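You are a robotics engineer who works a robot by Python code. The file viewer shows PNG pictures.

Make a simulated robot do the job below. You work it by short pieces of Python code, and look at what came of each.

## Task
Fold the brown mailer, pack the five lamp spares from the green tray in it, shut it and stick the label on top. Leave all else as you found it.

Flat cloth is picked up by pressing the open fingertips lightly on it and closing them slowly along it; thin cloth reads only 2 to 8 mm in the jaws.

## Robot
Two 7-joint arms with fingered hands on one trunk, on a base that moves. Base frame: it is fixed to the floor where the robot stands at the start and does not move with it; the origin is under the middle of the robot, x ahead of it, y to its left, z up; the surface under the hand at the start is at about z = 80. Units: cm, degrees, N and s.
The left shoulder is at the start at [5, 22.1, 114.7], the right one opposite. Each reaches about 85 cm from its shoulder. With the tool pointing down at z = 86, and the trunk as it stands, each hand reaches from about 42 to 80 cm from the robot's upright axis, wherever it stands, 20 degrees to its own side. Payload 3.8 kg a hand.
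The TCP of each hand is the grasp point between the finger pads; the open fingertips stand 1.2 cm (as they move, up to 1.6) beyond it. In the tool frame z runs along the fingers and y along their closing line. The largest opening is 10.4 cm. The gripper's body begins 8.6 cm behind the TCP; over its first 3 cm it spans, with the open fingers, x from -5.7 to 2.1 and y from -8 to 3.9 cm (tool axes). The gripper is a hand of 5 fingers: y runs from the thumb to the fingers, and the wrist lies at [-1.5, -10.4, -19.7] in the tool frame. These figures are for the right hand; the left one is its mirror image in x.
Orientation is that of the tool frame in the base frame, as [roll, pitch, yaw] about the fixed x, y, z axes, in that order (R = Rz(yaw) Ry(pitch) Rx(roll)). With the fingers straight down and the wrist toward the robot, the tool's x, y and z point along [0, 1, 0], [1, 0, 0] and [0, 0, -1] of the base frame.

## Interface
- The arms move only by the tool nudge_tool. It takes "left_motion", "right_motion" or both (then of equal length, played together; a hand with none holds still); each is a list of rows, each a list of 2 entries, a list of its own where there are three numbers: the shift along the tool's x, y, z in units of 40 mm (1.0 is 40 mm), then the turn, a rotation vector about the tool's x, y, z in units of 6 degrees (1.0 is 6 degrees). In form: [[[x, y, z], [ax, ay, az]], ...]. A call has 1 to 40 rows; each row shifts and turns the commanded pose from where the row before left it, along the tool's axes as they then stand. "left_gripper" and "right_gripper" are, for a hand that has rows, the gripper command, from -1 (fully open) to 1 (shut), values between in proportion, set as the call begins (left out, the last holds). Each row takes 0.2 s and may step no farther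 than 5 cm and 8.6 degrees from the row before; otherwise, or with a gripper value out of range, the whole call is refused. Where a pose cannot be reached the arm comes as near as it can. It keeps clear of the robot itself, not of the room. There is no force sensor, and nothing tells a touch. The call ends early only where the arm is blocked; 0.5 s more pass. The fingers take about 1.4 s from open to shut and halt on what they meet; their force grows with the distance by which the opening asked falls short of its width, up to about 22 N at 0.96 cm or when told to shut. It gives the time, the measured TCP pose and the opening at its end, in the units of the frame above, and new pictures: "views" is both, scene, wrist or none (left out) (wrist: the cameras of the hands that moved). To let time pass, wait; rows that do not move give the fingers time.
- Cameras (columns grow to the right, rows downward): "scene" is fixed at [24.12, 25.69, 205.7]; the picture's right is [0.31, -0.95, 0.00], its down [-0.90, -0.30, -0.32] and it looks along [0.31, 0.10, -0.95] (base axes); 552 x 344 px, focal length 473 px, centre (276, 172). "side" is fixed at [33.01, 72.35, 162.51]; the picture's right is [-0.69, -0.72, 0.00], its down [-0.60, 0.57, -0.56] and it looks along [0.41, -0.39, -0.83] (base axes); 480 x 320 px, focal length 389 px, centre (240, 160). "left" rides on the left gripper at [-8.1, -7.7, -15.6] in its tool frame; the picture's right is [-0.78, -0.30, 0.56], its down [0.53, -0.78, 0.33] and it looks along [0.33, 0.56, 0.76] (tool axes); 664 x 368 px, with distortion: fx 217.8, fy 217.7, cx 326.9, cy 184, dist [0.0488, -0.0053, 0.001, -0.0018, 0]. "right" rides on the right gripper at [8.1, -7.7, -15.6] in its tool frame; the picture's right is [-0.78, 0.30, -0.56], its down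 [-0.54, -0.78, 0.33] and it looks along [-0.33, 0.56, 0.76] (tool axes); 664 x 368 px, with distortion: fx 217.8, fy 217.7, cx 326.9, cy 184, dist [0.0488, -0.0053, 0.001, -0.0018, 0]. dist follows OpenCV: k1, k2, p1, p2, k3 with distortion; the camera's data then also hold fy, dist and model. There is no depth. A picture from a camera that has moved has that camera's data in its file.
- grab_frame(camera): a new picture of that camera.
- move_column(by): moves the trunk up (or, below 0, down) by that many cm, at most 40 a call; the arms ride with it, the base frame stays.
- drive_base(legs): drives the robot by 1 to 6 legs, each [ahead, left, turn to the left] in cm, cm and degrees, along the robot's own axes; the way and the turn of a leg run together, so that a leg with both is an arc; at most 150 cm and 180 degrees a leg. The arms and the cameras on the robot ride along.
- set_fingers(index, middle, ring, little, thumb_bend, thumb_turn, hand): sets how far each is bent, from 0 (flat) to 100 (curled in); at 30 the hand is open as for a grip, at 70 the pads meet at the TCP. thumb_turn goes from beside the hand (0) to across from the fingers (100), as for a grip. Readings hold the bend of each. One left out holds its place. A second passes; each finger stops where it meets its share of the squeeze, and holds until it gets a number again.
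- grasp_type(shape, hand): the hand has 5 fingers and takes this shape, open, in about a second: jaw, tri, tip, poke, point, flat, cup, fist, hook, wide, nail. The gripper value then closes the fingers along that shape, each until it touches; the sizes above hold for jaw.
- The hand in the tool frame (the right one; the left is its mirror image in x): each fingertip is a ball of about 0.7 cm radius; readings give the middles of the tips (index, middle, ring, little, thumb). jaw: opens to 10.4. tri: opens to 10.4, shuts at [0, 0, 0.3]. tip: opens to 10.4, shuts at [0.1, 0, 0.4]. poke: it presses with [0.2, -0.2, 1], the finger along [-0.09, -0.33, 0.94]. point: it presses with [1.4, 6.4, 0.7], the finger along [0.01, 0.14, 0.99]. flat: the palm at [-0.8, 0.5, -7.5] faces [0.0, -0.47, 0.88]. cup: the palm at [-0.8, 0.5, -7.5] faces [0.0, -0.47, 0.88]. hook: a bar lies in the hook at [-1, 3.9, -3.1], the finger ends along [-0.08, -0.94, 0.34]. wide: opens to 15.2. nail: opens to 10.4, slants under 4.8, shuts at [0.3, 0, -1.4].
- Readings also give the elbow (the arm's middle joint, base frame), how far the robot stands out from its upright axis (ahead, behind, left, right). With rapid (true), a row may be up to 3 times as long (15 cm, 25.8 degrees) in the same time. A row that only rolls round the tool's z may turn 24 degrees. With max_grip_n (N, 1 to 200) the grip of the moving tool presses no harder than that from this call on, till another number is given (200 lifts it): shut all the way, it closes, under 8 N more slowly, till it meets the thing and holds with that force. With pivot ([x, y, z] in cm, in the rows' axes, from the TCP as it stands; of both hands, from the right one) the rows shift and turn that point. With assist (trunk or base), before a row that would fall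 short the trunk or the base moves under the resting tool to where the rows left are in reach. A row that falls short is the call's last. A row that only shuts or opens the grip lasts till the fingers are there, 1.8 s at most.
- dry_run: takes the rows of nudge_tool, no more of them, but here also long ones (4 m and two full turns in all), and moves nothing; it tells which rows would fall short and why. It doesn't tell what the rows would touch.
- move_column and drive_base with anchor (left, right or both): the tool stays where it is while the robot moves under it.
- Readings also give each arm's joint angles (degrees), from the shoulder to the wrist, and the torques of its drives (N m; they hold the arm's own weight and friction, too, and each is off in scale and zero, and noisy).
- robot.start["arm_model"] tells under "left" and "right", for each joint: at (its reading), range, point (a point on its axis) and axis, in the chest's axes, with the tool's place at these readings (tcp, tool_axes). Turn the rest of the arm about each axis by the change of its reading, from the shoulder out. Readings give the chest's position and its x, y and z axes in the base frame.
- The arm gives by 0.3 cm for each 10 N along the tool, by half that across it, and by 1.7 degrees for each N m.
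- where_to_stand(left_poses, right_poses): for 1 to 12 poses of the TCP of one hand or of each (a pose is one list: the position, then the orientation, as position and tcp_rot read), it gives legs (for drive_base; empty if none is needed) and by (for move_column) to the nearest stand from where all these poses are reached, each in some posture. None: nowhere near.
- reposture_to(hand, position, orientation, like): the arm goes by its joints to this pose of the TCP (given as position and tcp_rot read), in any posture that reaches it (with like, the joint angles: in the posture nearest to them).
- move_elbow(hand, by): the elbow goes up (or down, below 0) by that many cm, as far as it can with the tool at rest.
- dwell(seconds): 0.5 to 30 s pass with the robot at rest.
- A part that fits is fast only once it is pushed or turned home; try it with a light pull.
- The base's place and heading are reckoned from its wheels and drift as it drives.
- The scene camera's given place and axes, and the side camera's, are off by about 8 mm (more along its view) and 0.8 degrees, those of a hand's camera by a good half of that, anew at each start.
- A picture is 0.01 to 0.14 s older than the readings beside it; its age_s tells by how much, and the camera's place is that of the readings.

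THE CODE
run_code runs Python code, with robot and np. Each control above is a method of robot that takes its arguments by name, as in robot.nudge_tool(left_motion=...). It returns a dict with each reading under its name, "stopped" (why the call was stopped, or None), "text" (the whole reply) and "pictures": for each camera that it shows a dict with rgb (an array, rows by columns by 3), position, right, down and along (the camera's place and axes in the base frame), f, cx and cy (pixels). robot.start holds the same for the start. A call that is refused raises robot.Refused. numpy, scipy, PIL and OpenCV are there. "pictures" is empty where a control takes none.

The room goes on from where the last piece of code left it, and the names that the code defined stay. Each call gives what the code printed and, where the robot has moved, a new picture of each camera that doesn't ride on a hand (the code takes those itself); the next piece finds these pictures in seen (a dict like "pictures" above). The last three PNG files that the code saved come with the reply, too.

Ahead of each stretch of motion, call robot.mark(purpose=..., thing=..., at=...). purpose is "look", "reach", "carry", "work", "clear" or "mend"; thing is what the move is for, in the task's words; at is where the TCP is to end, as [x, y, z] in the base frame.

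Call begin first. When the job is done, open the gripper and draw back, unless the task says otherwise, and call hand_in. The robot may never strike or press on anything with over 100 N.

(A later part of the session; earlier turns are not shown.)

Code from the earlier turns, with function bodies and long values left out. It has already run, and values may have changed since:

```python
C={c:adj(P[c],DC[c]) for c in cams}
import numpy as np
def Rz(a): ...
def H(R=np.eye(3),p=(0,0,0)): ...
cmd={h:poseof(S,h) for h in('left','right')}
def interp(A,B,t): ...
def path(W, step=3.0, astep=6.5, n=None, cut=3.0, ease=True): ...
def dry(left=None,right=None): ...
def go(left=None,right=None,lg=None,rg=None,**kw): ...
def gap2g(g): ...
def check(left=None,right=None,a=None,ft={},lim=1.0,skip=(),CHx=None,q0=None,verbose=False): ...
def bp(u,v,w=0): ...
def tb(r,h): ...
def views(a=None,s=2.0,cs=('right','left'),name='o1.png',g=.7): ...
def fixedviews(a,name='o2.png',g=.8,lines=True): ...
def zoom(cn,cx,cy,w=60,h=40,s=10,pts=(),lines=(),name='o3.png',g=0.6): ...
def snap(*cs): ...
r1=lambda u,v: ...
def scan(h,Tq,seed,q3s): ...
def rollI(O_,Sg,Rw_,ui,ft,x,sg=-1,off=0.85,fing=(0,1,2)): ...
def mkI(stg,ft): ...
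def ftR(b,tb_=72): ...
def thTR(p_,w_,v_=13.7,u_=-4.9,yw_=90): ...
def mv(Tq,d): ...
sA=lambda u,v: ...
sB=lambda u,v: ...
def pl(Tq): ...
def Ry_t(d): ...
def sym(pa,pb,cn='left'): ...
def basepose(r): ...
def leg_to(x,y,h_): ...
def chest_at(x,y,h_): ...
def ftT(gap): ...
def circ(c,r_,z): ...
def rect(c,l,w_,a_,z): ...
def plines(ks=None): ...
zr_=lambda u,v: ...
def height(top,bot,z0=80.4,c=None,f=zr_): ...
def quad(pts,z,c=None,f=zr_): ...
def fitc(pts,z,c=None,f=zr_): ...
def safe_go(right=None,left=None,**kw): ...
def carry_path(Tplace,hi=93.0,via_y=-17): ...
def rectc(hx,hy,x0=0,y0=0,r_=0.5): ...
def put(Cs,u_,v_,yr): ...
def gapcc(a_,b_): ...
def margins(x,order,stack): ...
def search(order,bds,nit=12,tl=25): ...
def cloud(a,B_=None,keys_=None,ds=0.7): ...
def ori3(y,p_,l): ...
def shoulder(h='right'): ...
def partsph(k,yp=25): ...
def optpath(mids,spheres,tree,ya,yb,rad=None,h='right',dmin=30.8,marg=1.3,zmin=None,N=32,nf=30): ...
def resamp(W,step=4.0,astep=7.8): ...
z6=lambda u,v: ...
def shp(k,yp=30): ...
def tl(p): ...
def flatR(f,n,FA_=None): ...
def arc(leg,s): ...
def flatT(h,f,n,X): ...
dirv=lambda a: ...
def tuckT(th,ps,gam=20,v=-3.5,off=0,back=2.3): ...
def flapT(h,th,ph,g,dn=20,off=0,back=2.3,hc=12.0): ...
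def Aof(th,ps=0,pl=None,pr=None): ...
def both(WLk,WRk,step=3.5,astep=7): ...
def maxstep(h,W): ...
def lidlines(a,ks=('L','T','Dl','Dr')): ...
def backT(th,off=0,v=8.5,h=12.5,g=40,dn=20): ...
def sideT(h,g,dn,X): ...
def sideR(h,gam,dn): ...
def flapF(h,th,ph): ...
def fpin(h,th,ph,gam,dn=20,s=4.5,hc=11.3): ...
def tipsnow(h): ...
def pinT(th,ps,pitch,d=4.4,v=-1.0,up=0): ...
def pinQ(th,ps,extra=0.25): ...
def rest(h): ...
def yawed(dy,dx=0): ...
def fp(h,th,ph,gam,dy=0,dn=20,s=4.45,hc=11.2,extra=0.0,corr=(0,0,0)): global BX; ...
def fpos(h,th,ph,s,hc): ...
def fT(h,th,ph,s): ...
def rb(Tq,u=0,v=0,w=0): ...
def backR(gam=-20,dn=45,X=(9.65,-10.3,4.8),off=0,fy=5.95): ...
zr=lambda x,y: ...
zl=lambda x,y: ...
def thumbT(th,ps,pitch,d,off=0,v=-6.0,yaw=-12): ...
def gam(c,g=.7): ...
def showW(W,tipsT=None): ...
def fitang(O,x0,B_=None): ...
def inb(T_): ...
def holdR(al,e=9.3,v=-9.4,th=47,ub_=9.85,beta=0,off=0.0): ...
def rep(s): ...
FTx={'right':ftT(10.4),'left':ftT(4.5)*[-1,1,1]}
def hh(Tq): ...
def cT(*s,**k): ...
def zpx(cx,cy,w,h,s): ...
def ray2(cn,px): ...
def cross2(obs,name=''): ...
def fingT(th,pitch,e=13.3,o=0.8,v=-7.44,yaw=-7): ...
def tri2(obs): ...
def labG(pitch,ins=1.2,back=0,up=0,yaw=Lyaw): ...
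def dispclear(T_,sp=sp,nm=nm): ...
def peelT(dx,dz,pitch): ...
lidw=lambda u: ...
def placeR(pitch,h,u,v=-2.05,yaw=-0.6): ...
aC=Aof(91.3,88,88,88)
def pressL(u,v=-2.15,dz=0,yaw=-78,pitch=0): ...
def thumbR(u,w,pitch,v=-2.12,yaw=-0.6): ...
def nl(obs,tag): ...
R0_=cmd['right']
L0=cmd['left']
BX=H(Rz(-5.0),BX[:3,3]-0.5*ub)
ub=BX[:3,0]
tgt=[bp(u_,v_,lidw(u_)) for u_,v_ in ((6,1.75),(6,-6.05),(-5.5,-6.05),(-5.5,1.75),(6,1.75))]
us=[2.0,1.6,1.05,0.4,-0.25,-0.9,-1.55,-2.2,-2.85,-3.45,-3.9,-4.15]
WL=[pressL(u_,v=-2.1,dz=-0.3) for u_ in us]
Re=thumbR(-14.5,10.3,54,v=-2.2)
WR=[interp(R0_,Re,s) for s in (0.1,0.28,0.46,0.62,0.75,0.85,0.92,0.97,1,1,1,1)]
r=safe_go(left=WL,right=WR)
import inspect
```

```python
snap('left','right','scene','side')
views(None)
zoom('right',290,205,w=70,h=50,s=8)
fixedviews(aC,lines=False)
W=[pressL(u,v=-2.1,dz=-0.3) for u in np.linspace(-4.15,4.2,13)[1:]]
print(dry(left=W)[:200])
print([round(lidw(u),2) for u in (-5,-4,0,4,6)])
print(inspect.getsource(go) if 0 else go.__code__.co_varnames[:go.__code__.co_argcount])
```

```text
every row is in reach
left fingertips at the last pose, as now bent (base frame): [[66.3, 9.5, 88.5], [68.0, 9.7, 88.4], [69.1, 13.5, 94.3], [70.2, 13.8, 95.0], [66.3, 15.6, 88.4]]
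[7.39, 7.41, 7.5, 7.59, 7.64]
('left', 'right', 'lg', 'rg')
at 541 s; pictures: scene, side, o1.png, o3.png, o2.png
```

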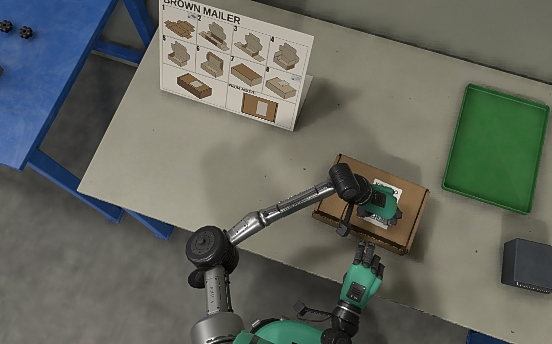

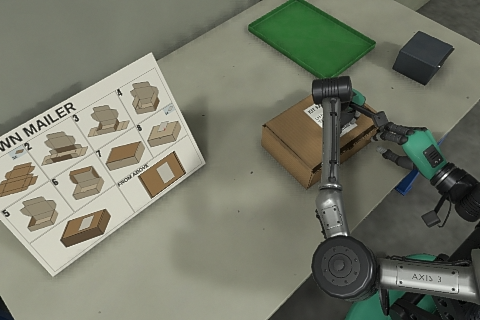

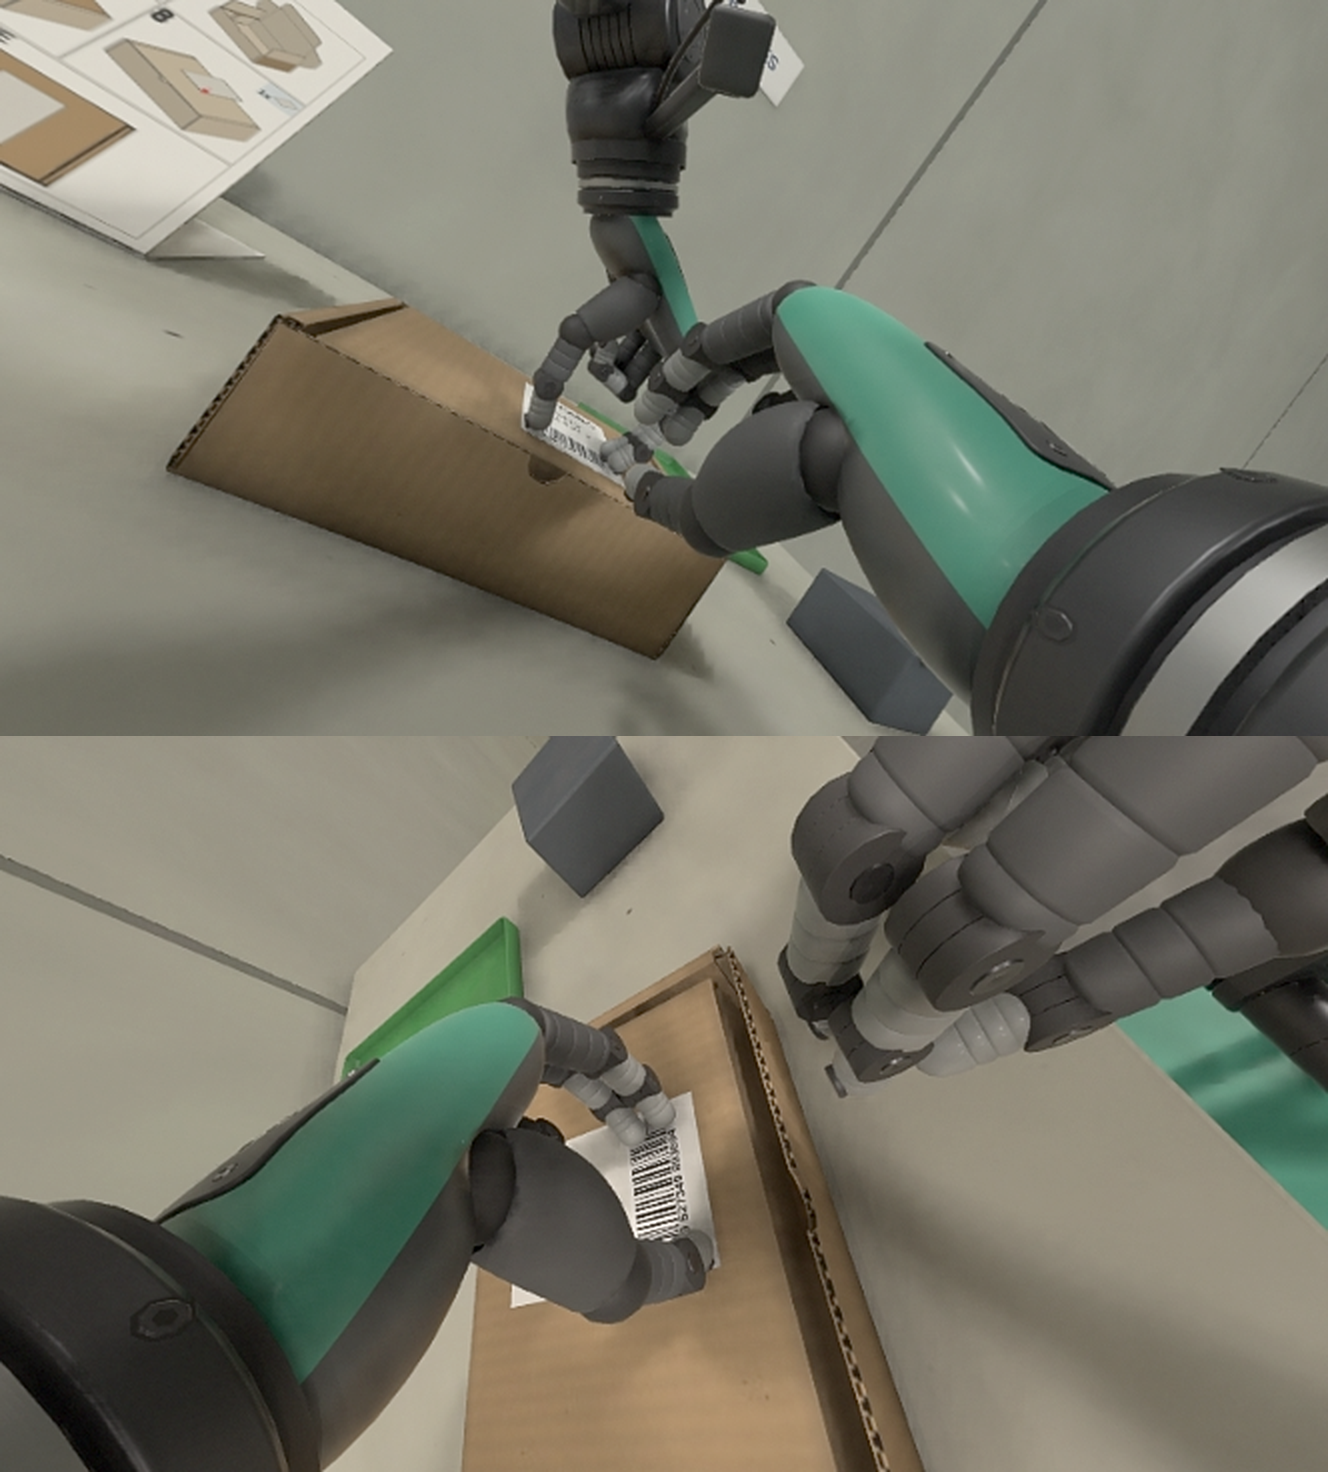

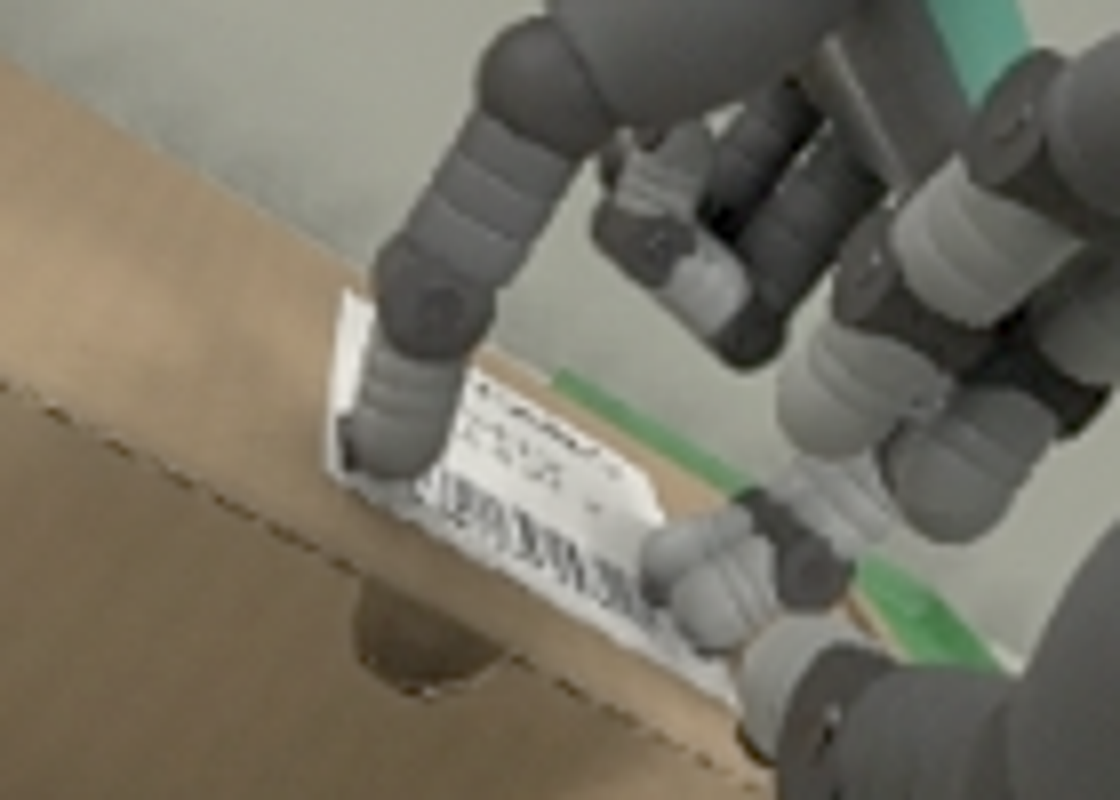

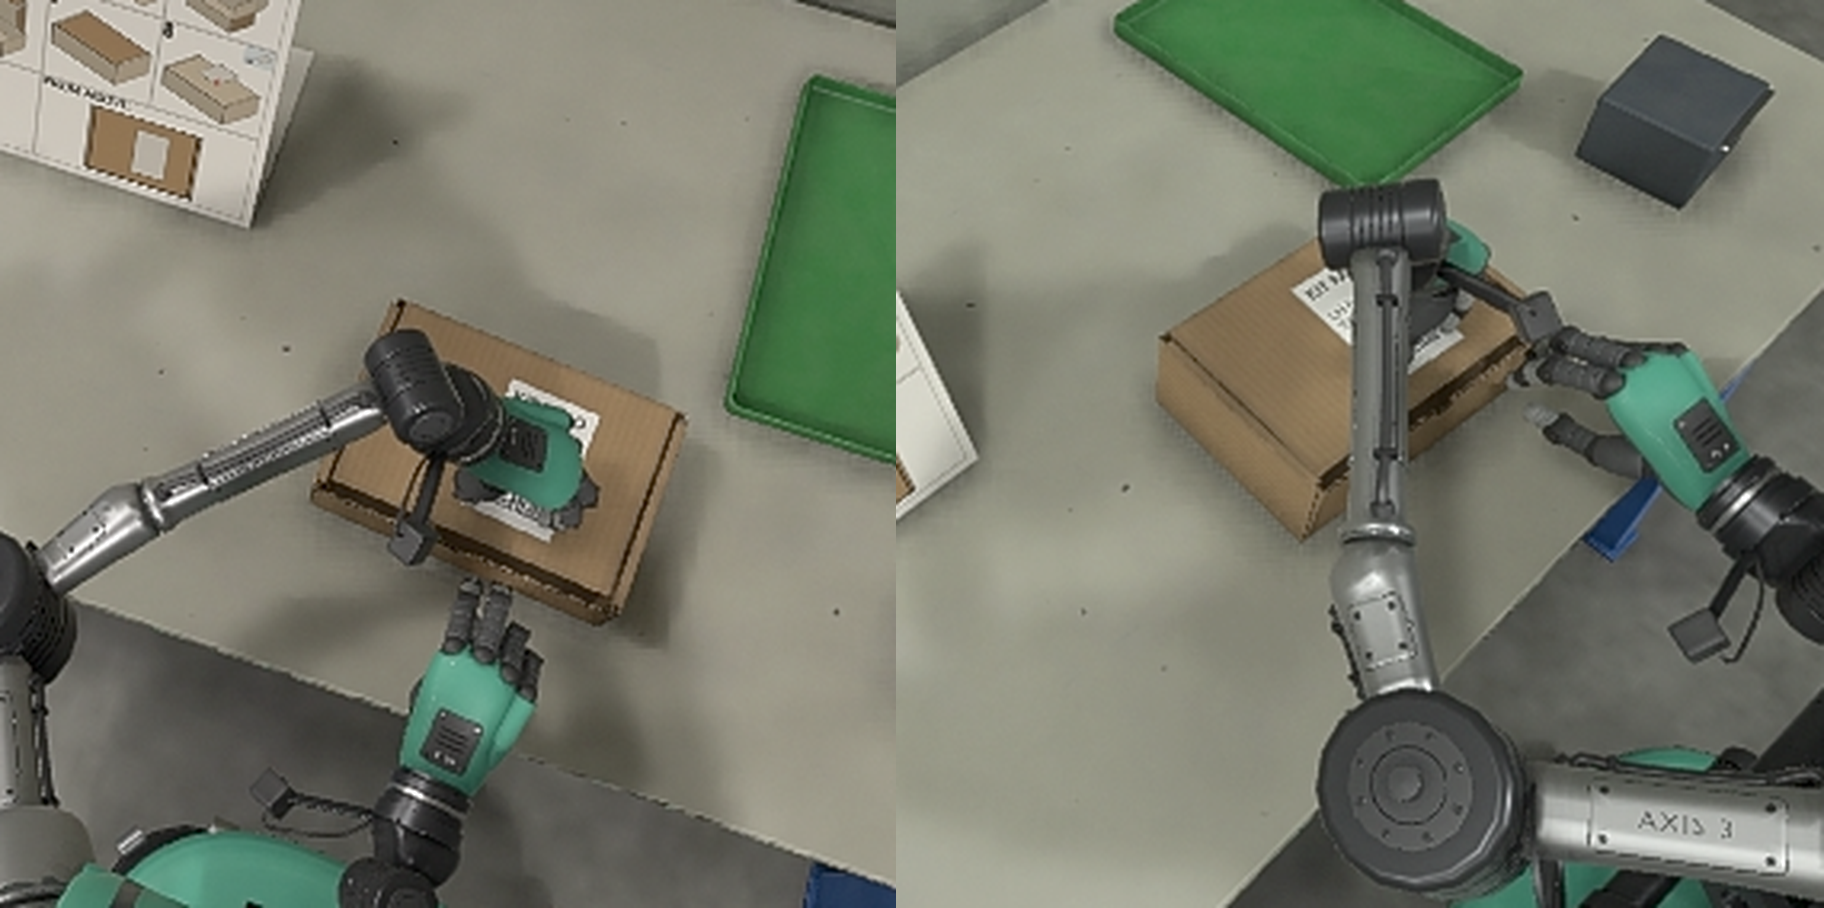

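```python
W=[pressL(u,v=-2.1,dz=-0.3) for u in np.linspace(-4.15,4.2,13)[1:]]
robot.mark(purpose='work',thing='label',at=[float(x) for x in np.round(W[-1][:3,3],1)])
r=safe_go(left=W)
print(r['text'][:900] if r else None)
snap('left','right','scene','side')
views(None)
zoom('right',290,205,w=70,h=50,s=8)
fixedviews(aC,lines=False)
```

```text
>> None ["left joints allow a turn about the tool's z of: [40.0, -180.0]"]
left [66.59, 12.5, 88.95] [179.5, -0.1, 7.2] off [-0.34 -0.    0.37] 0.5 gap 4.62 q [71, 24, -54, 68, 85, -75, -48]
right [48.82, 13.89, 92.03] [125.9, 0.0, 84.4] off [-0.16  0.08  0.02] 0.1 gap 1.65 q [22, 13, -73, 119, -70, -81, 70]
time_s: 543.7
left_position: [66.59, 12.5, 88.95]
left_tcp_rot: [179.5, -0.1, 7.2]
left_finger_gap: 4.62
left_shape: tri
left_bend: [53.0, 53.0, 95.0, 96.0, 51.0, 100.0]
left_fingertips: [[-0.84, 3.09, 0.29], [0.97, 2.96, 0.34], [2.52, -0.69, -5.42], [3.61, -0.77, -6.19], [-0.06, -3.15, 0.3]]
left_joint angles: [71.3, 23.6, -53.9, 67.5, 84.6, -75.1, -47.5]
left_joint torques: [11.99, 1.88, 5.38, 4.18, -0.11, 0.46, -0.09]
left_elbow: [39.07, 40.42, 103.72]
right_position: [48.82, 13.89, 92.03]
right_tcp_rot: [125.9, 0.0, 84.4]
right_finger_gap: 1.65
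right_shape: tri
right_bend: [64.0, 64.0, 95.0, 96.0, 63.0, 100.0]
right_fingertips: [[0.8, 1.54, 0.43], [-0.94, 1.47, 0.32], [-2.5, -0.69, -5.59], [-3.54, -0.8, -6.23], [0.02, -1.61, 0.31]]
right_joint angles: [21.8, 12.9, -73.1, 119.1, -70.2, -81.4, 70.1]
right_joint torques: [7.44, -2.05, 2.51, 6.83, -0.76, 0.46, 0.24]
right_elbow: [17.96,
at 544 s; pictures: scene, side, o1.png, o3.png, o2.png
```

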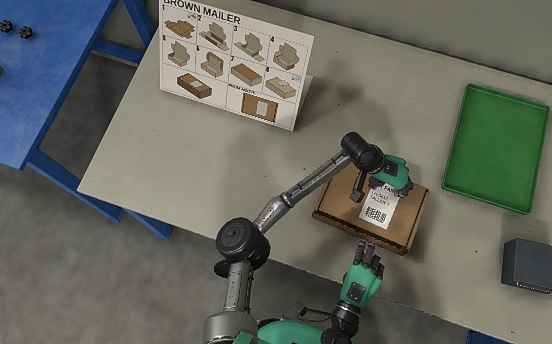

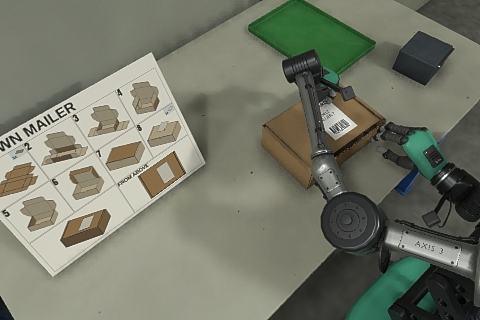

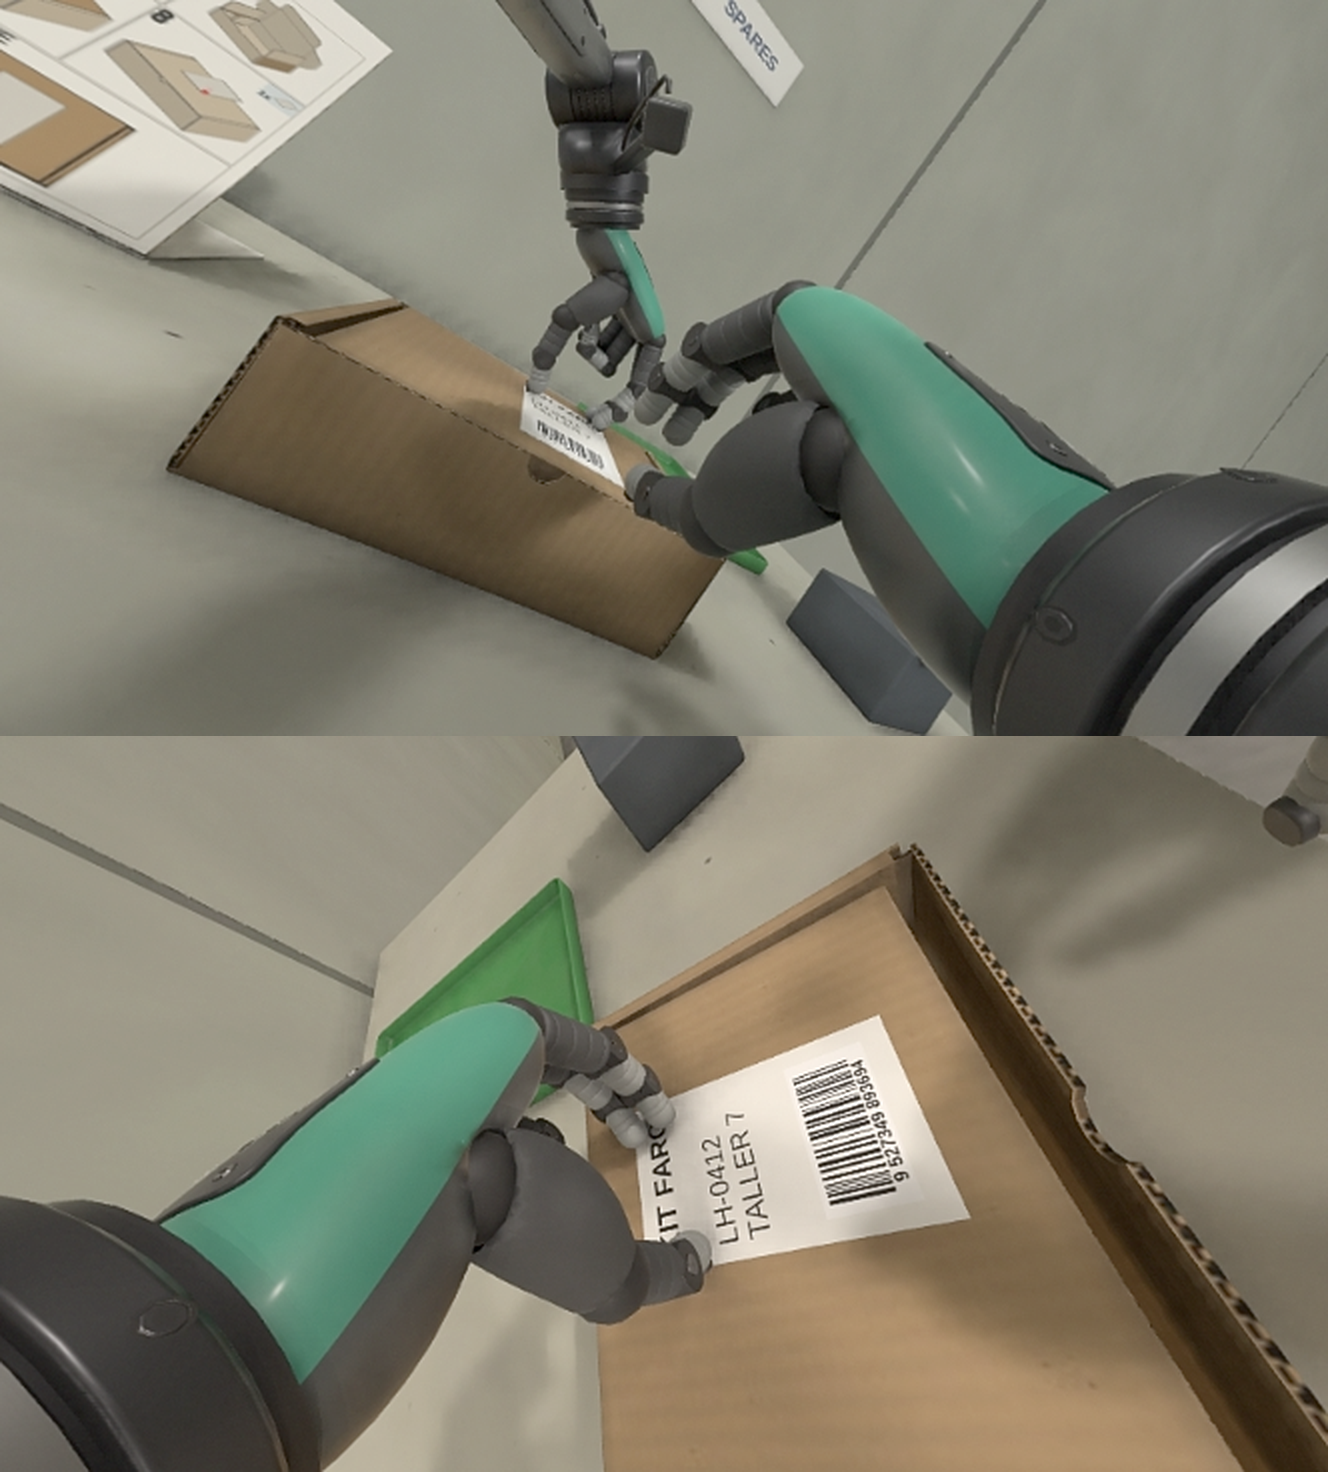

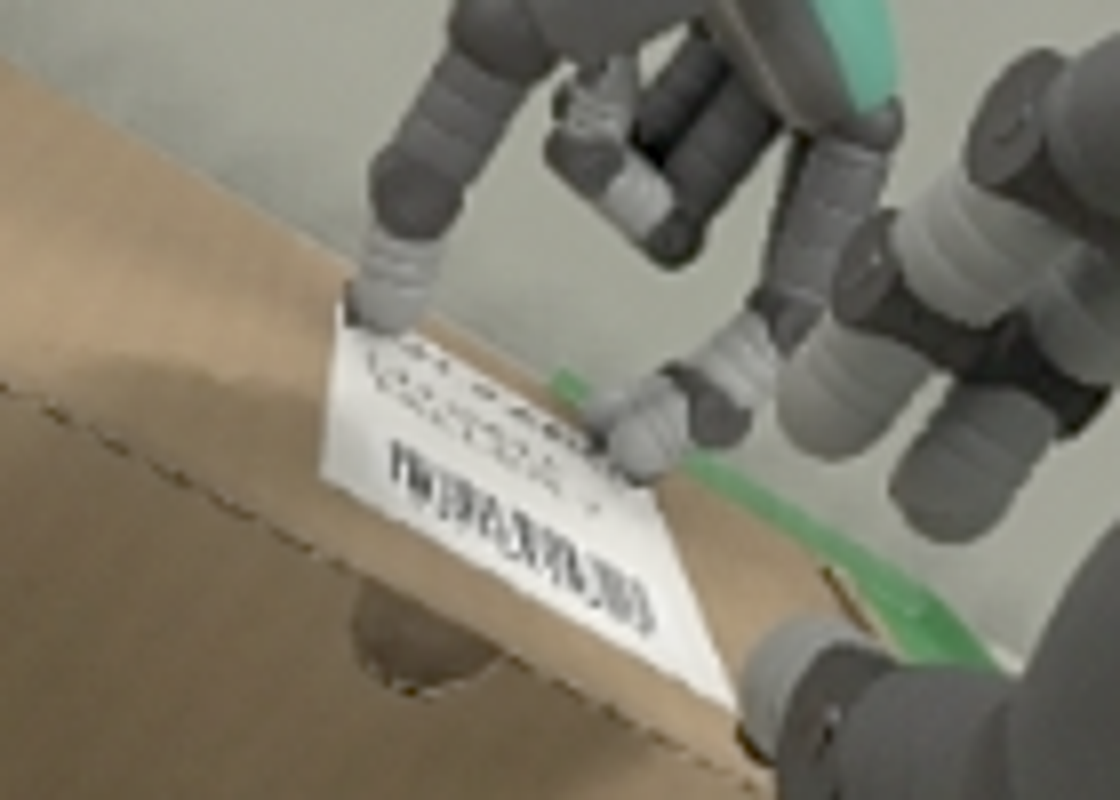

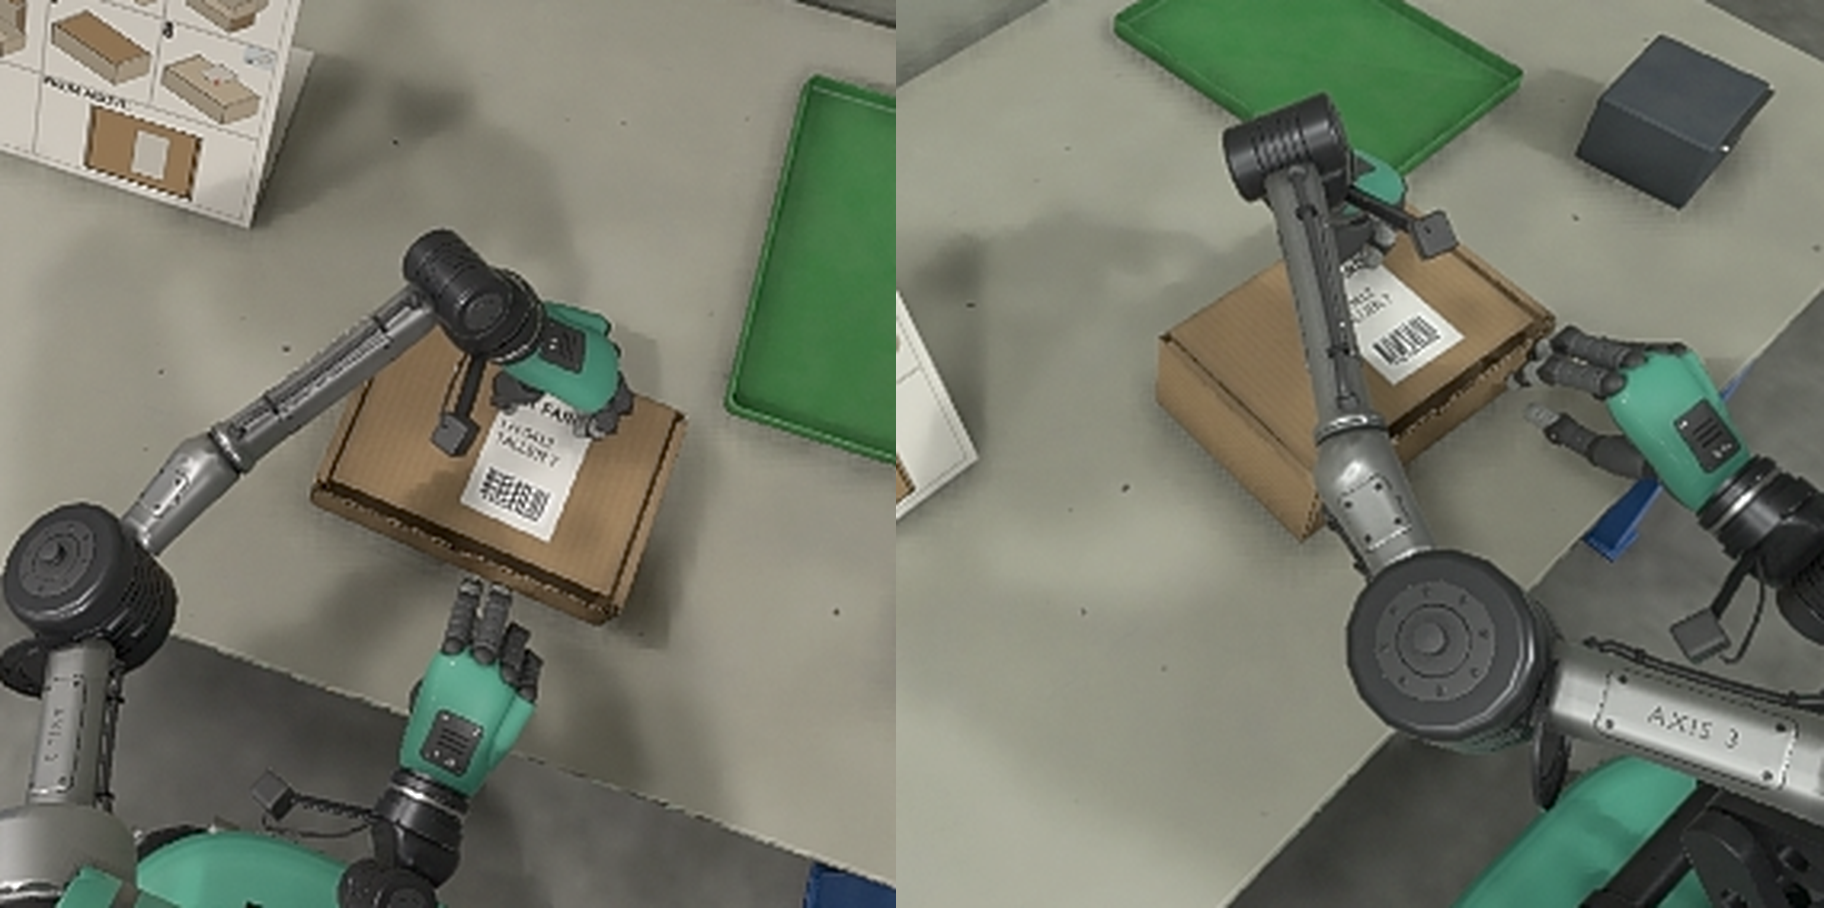

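```python
T0=cmd['left'].copy()
W=[mv(T0,[0,0,z]) for z in (0.8,2.0,4.0,6.5,8.5)]
robot.mark(purpose='clear',thing='label',at=[float(x) for x in np.round(W[-1][:3,3],1)])
r=safe_go(left=W)
snap('left','right','scene','side')
views(None)
zoom('right',290,205,w=70,h=50,s=8)
fixedviews(aC,lines=False)
```

```text
>> None ["left joints allow a turn about the tool's z of: [40.0, -180.0]"]
left [66.82, 12.61, 97.23] [179.9, -0.1, 7.3] off [-0.11  0.11  0.15] 0.3 gap 4.64 q [80, 24, -53, 69, 87, -82, -42]
right [48.86, 13.93, 92.04] [125.9, 0.0, 84.4] off [-0.12  0.12  0.03] 0.1 gap 1.65 q [22, 13, -73, 119, -70, -81, 70]
at 545 s; pictures: scene, side, o1.png, o3.png, o2.png
```

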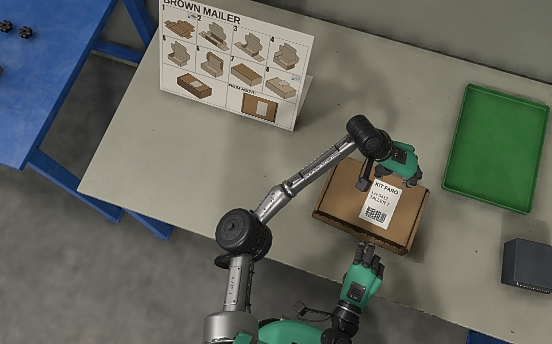

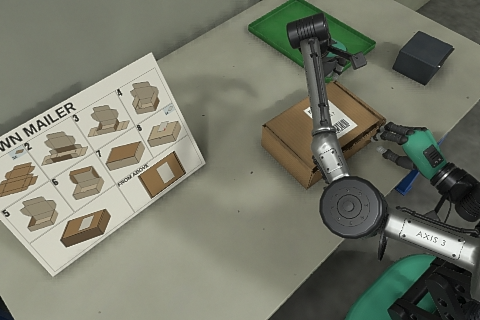

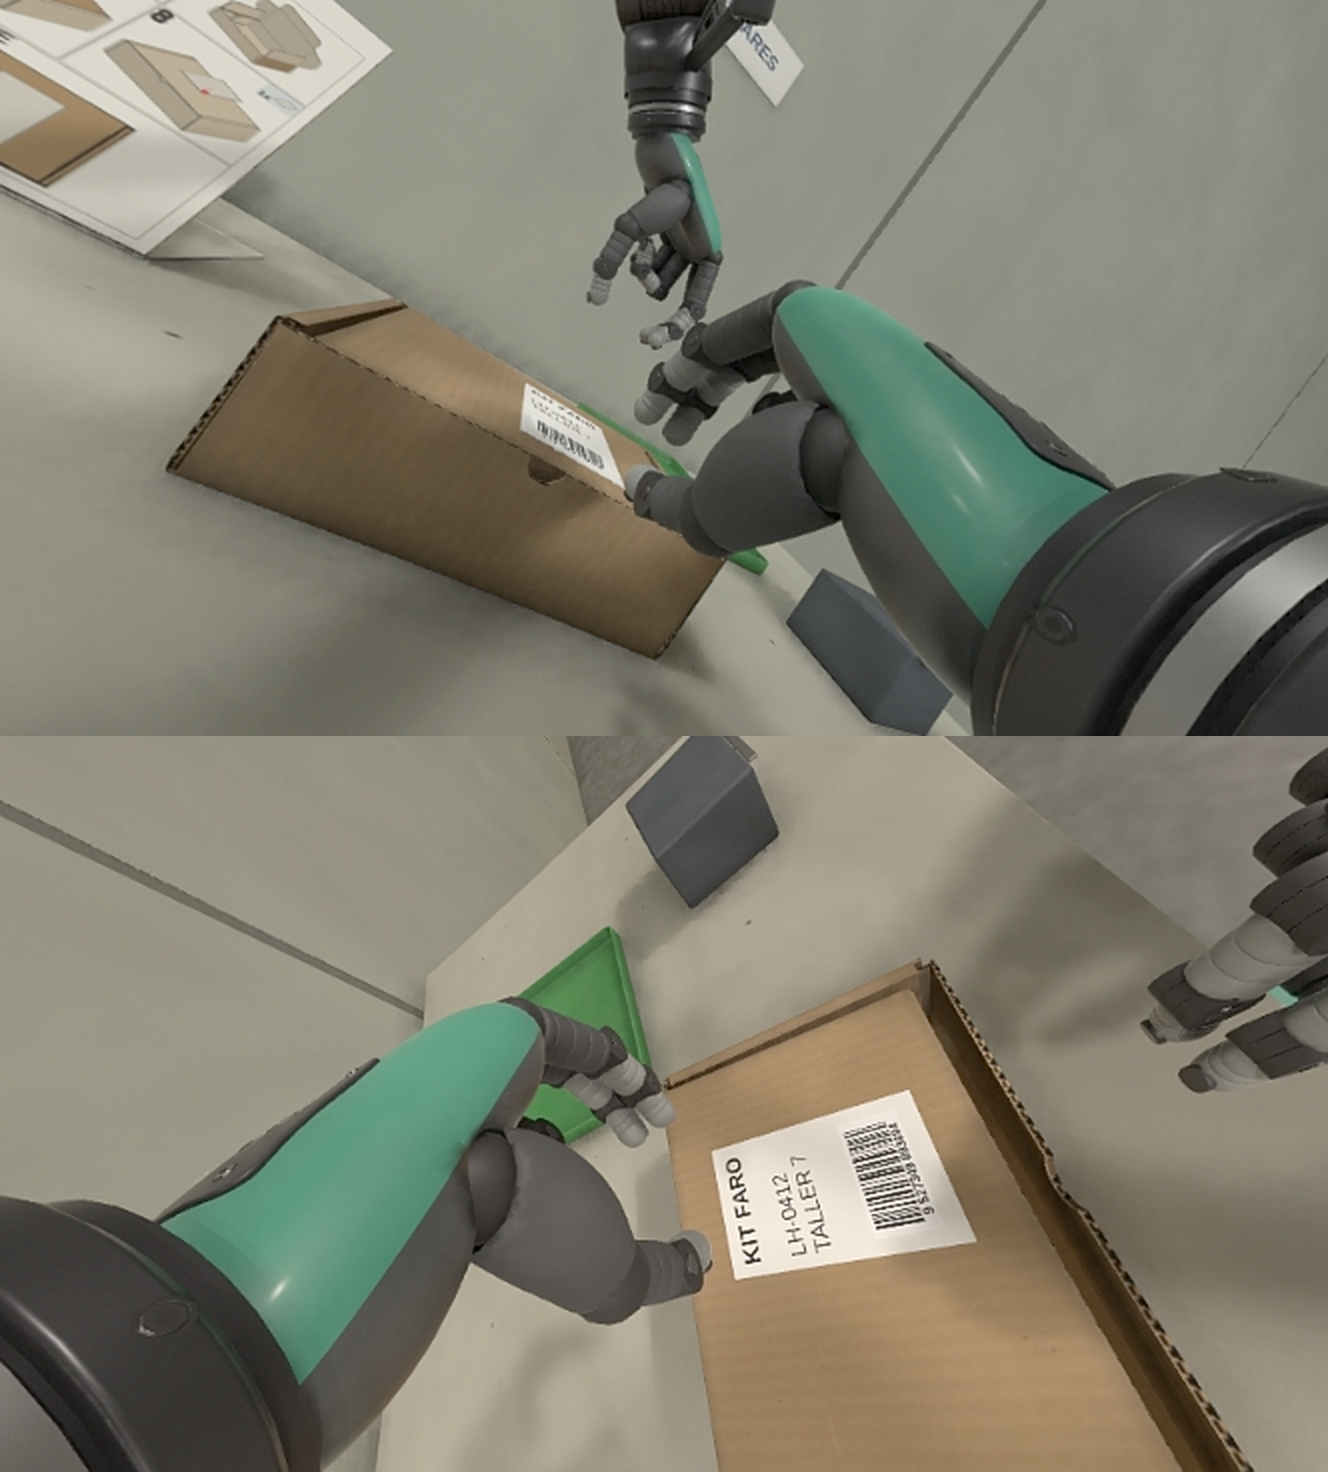

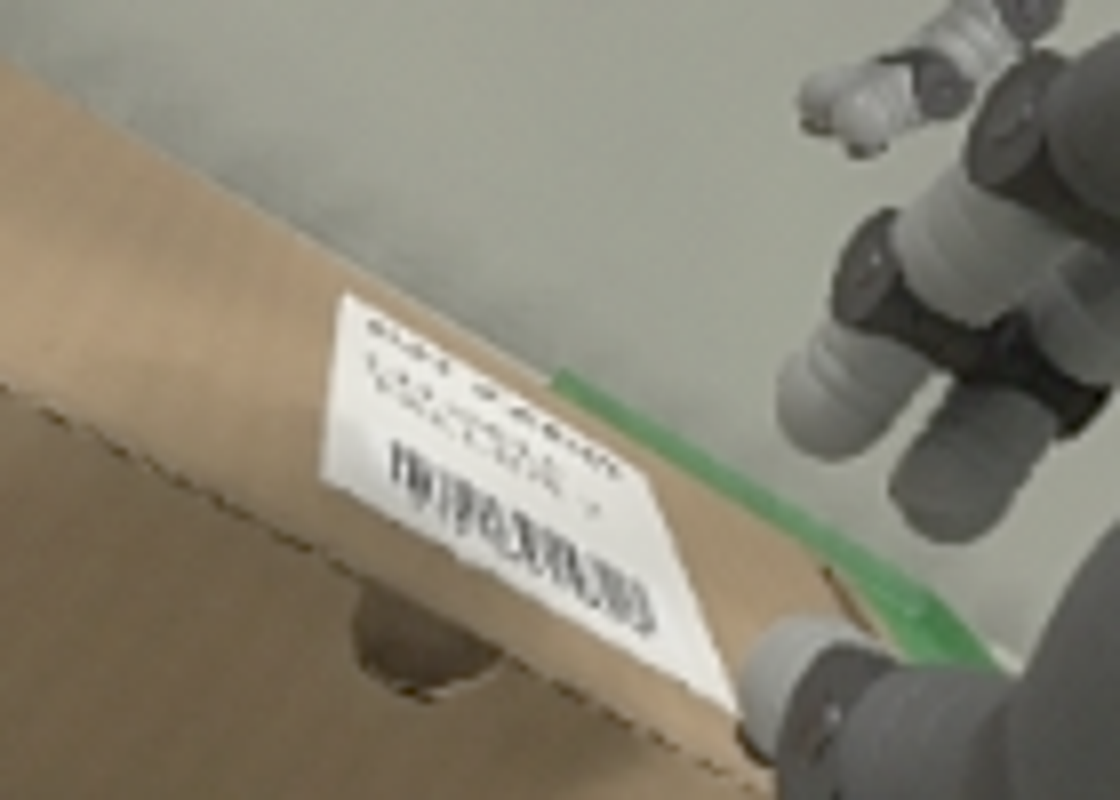

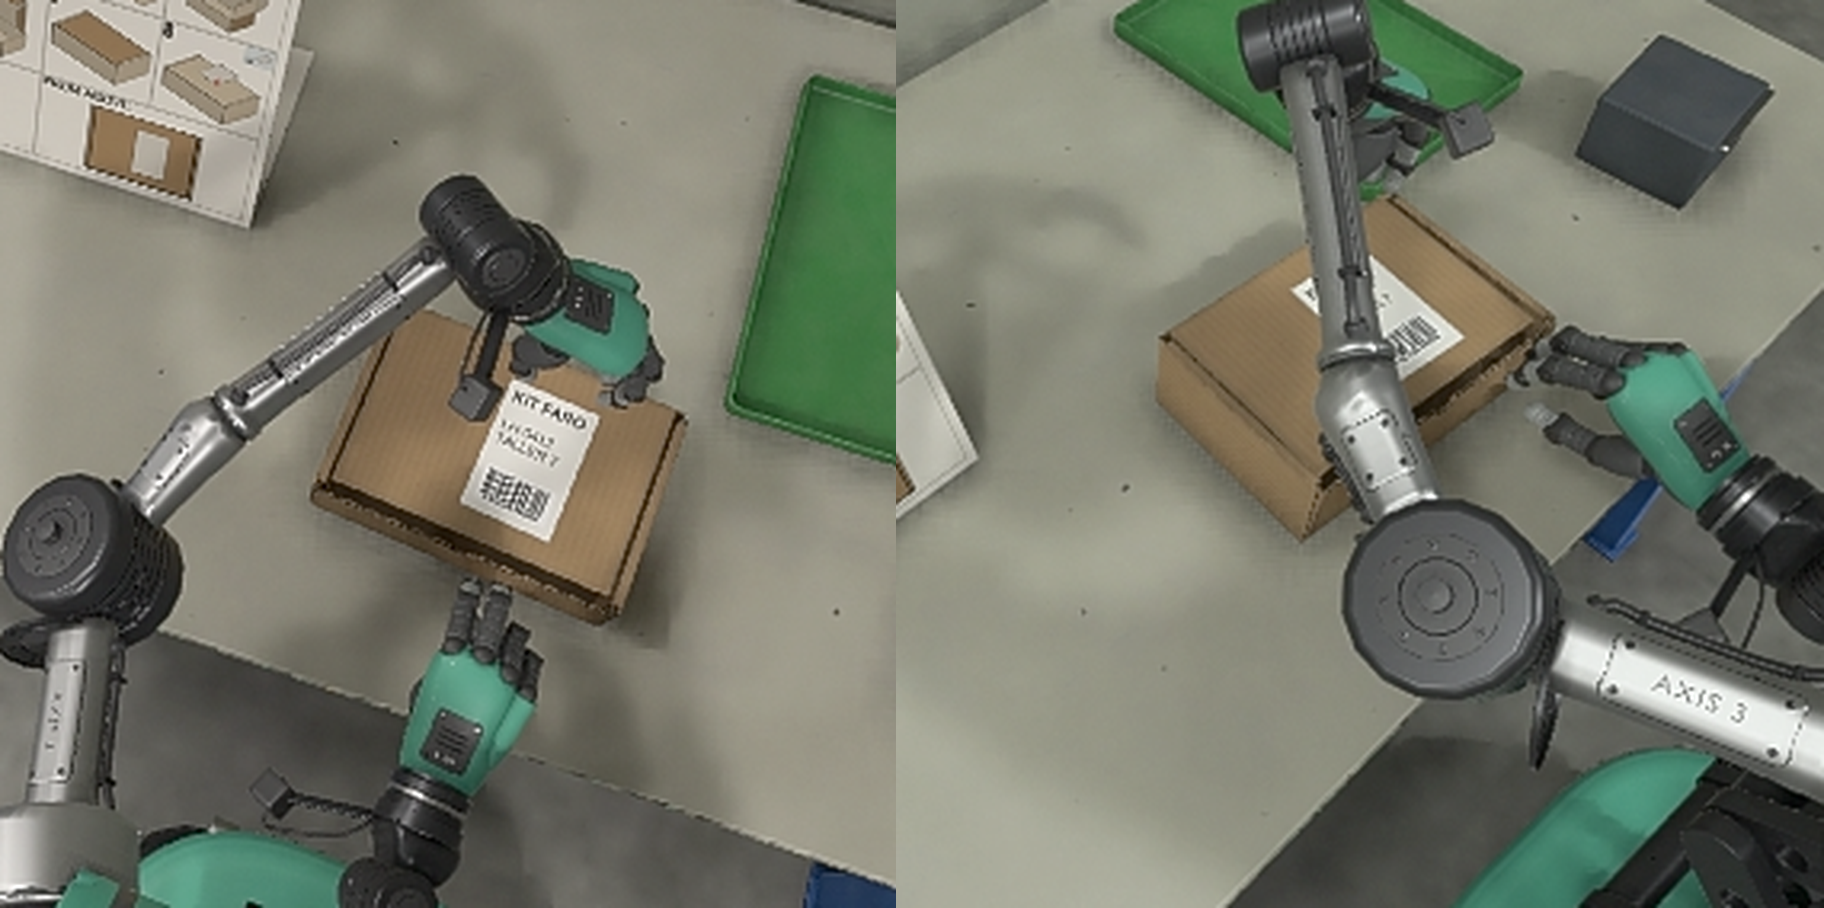

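```python
print(aC)
I1=zoom('left',480,215,w=150,h=125,s=4,name='o1.png',g=0.45)
I2=zoom('scene',372,205,w=70,h=60,s=8,name='o2.png',g=0.7,lines=[tgt] if np.array(tgt).ndim==2 else tgt)
I3=zoom('right',220,235,w=150,h=100,s=4,name='o3.png',g=0.6)
```

```text
{'B': np.float64(86.87268058570628), 'L': np.float64(94.42731941429373), 'Dr': 88, 'Dl': 88, 'Bl': 90, 'Br': 88, 'F': 85.5, 'Fl': 90, 'Fr': 85, 'Ol': 89, 'Il': 180, 'Or': 89.5, 'Ir': 180, 'T': 88}
at 545 s; pictures: o1.png, o2.png, o3.png
```

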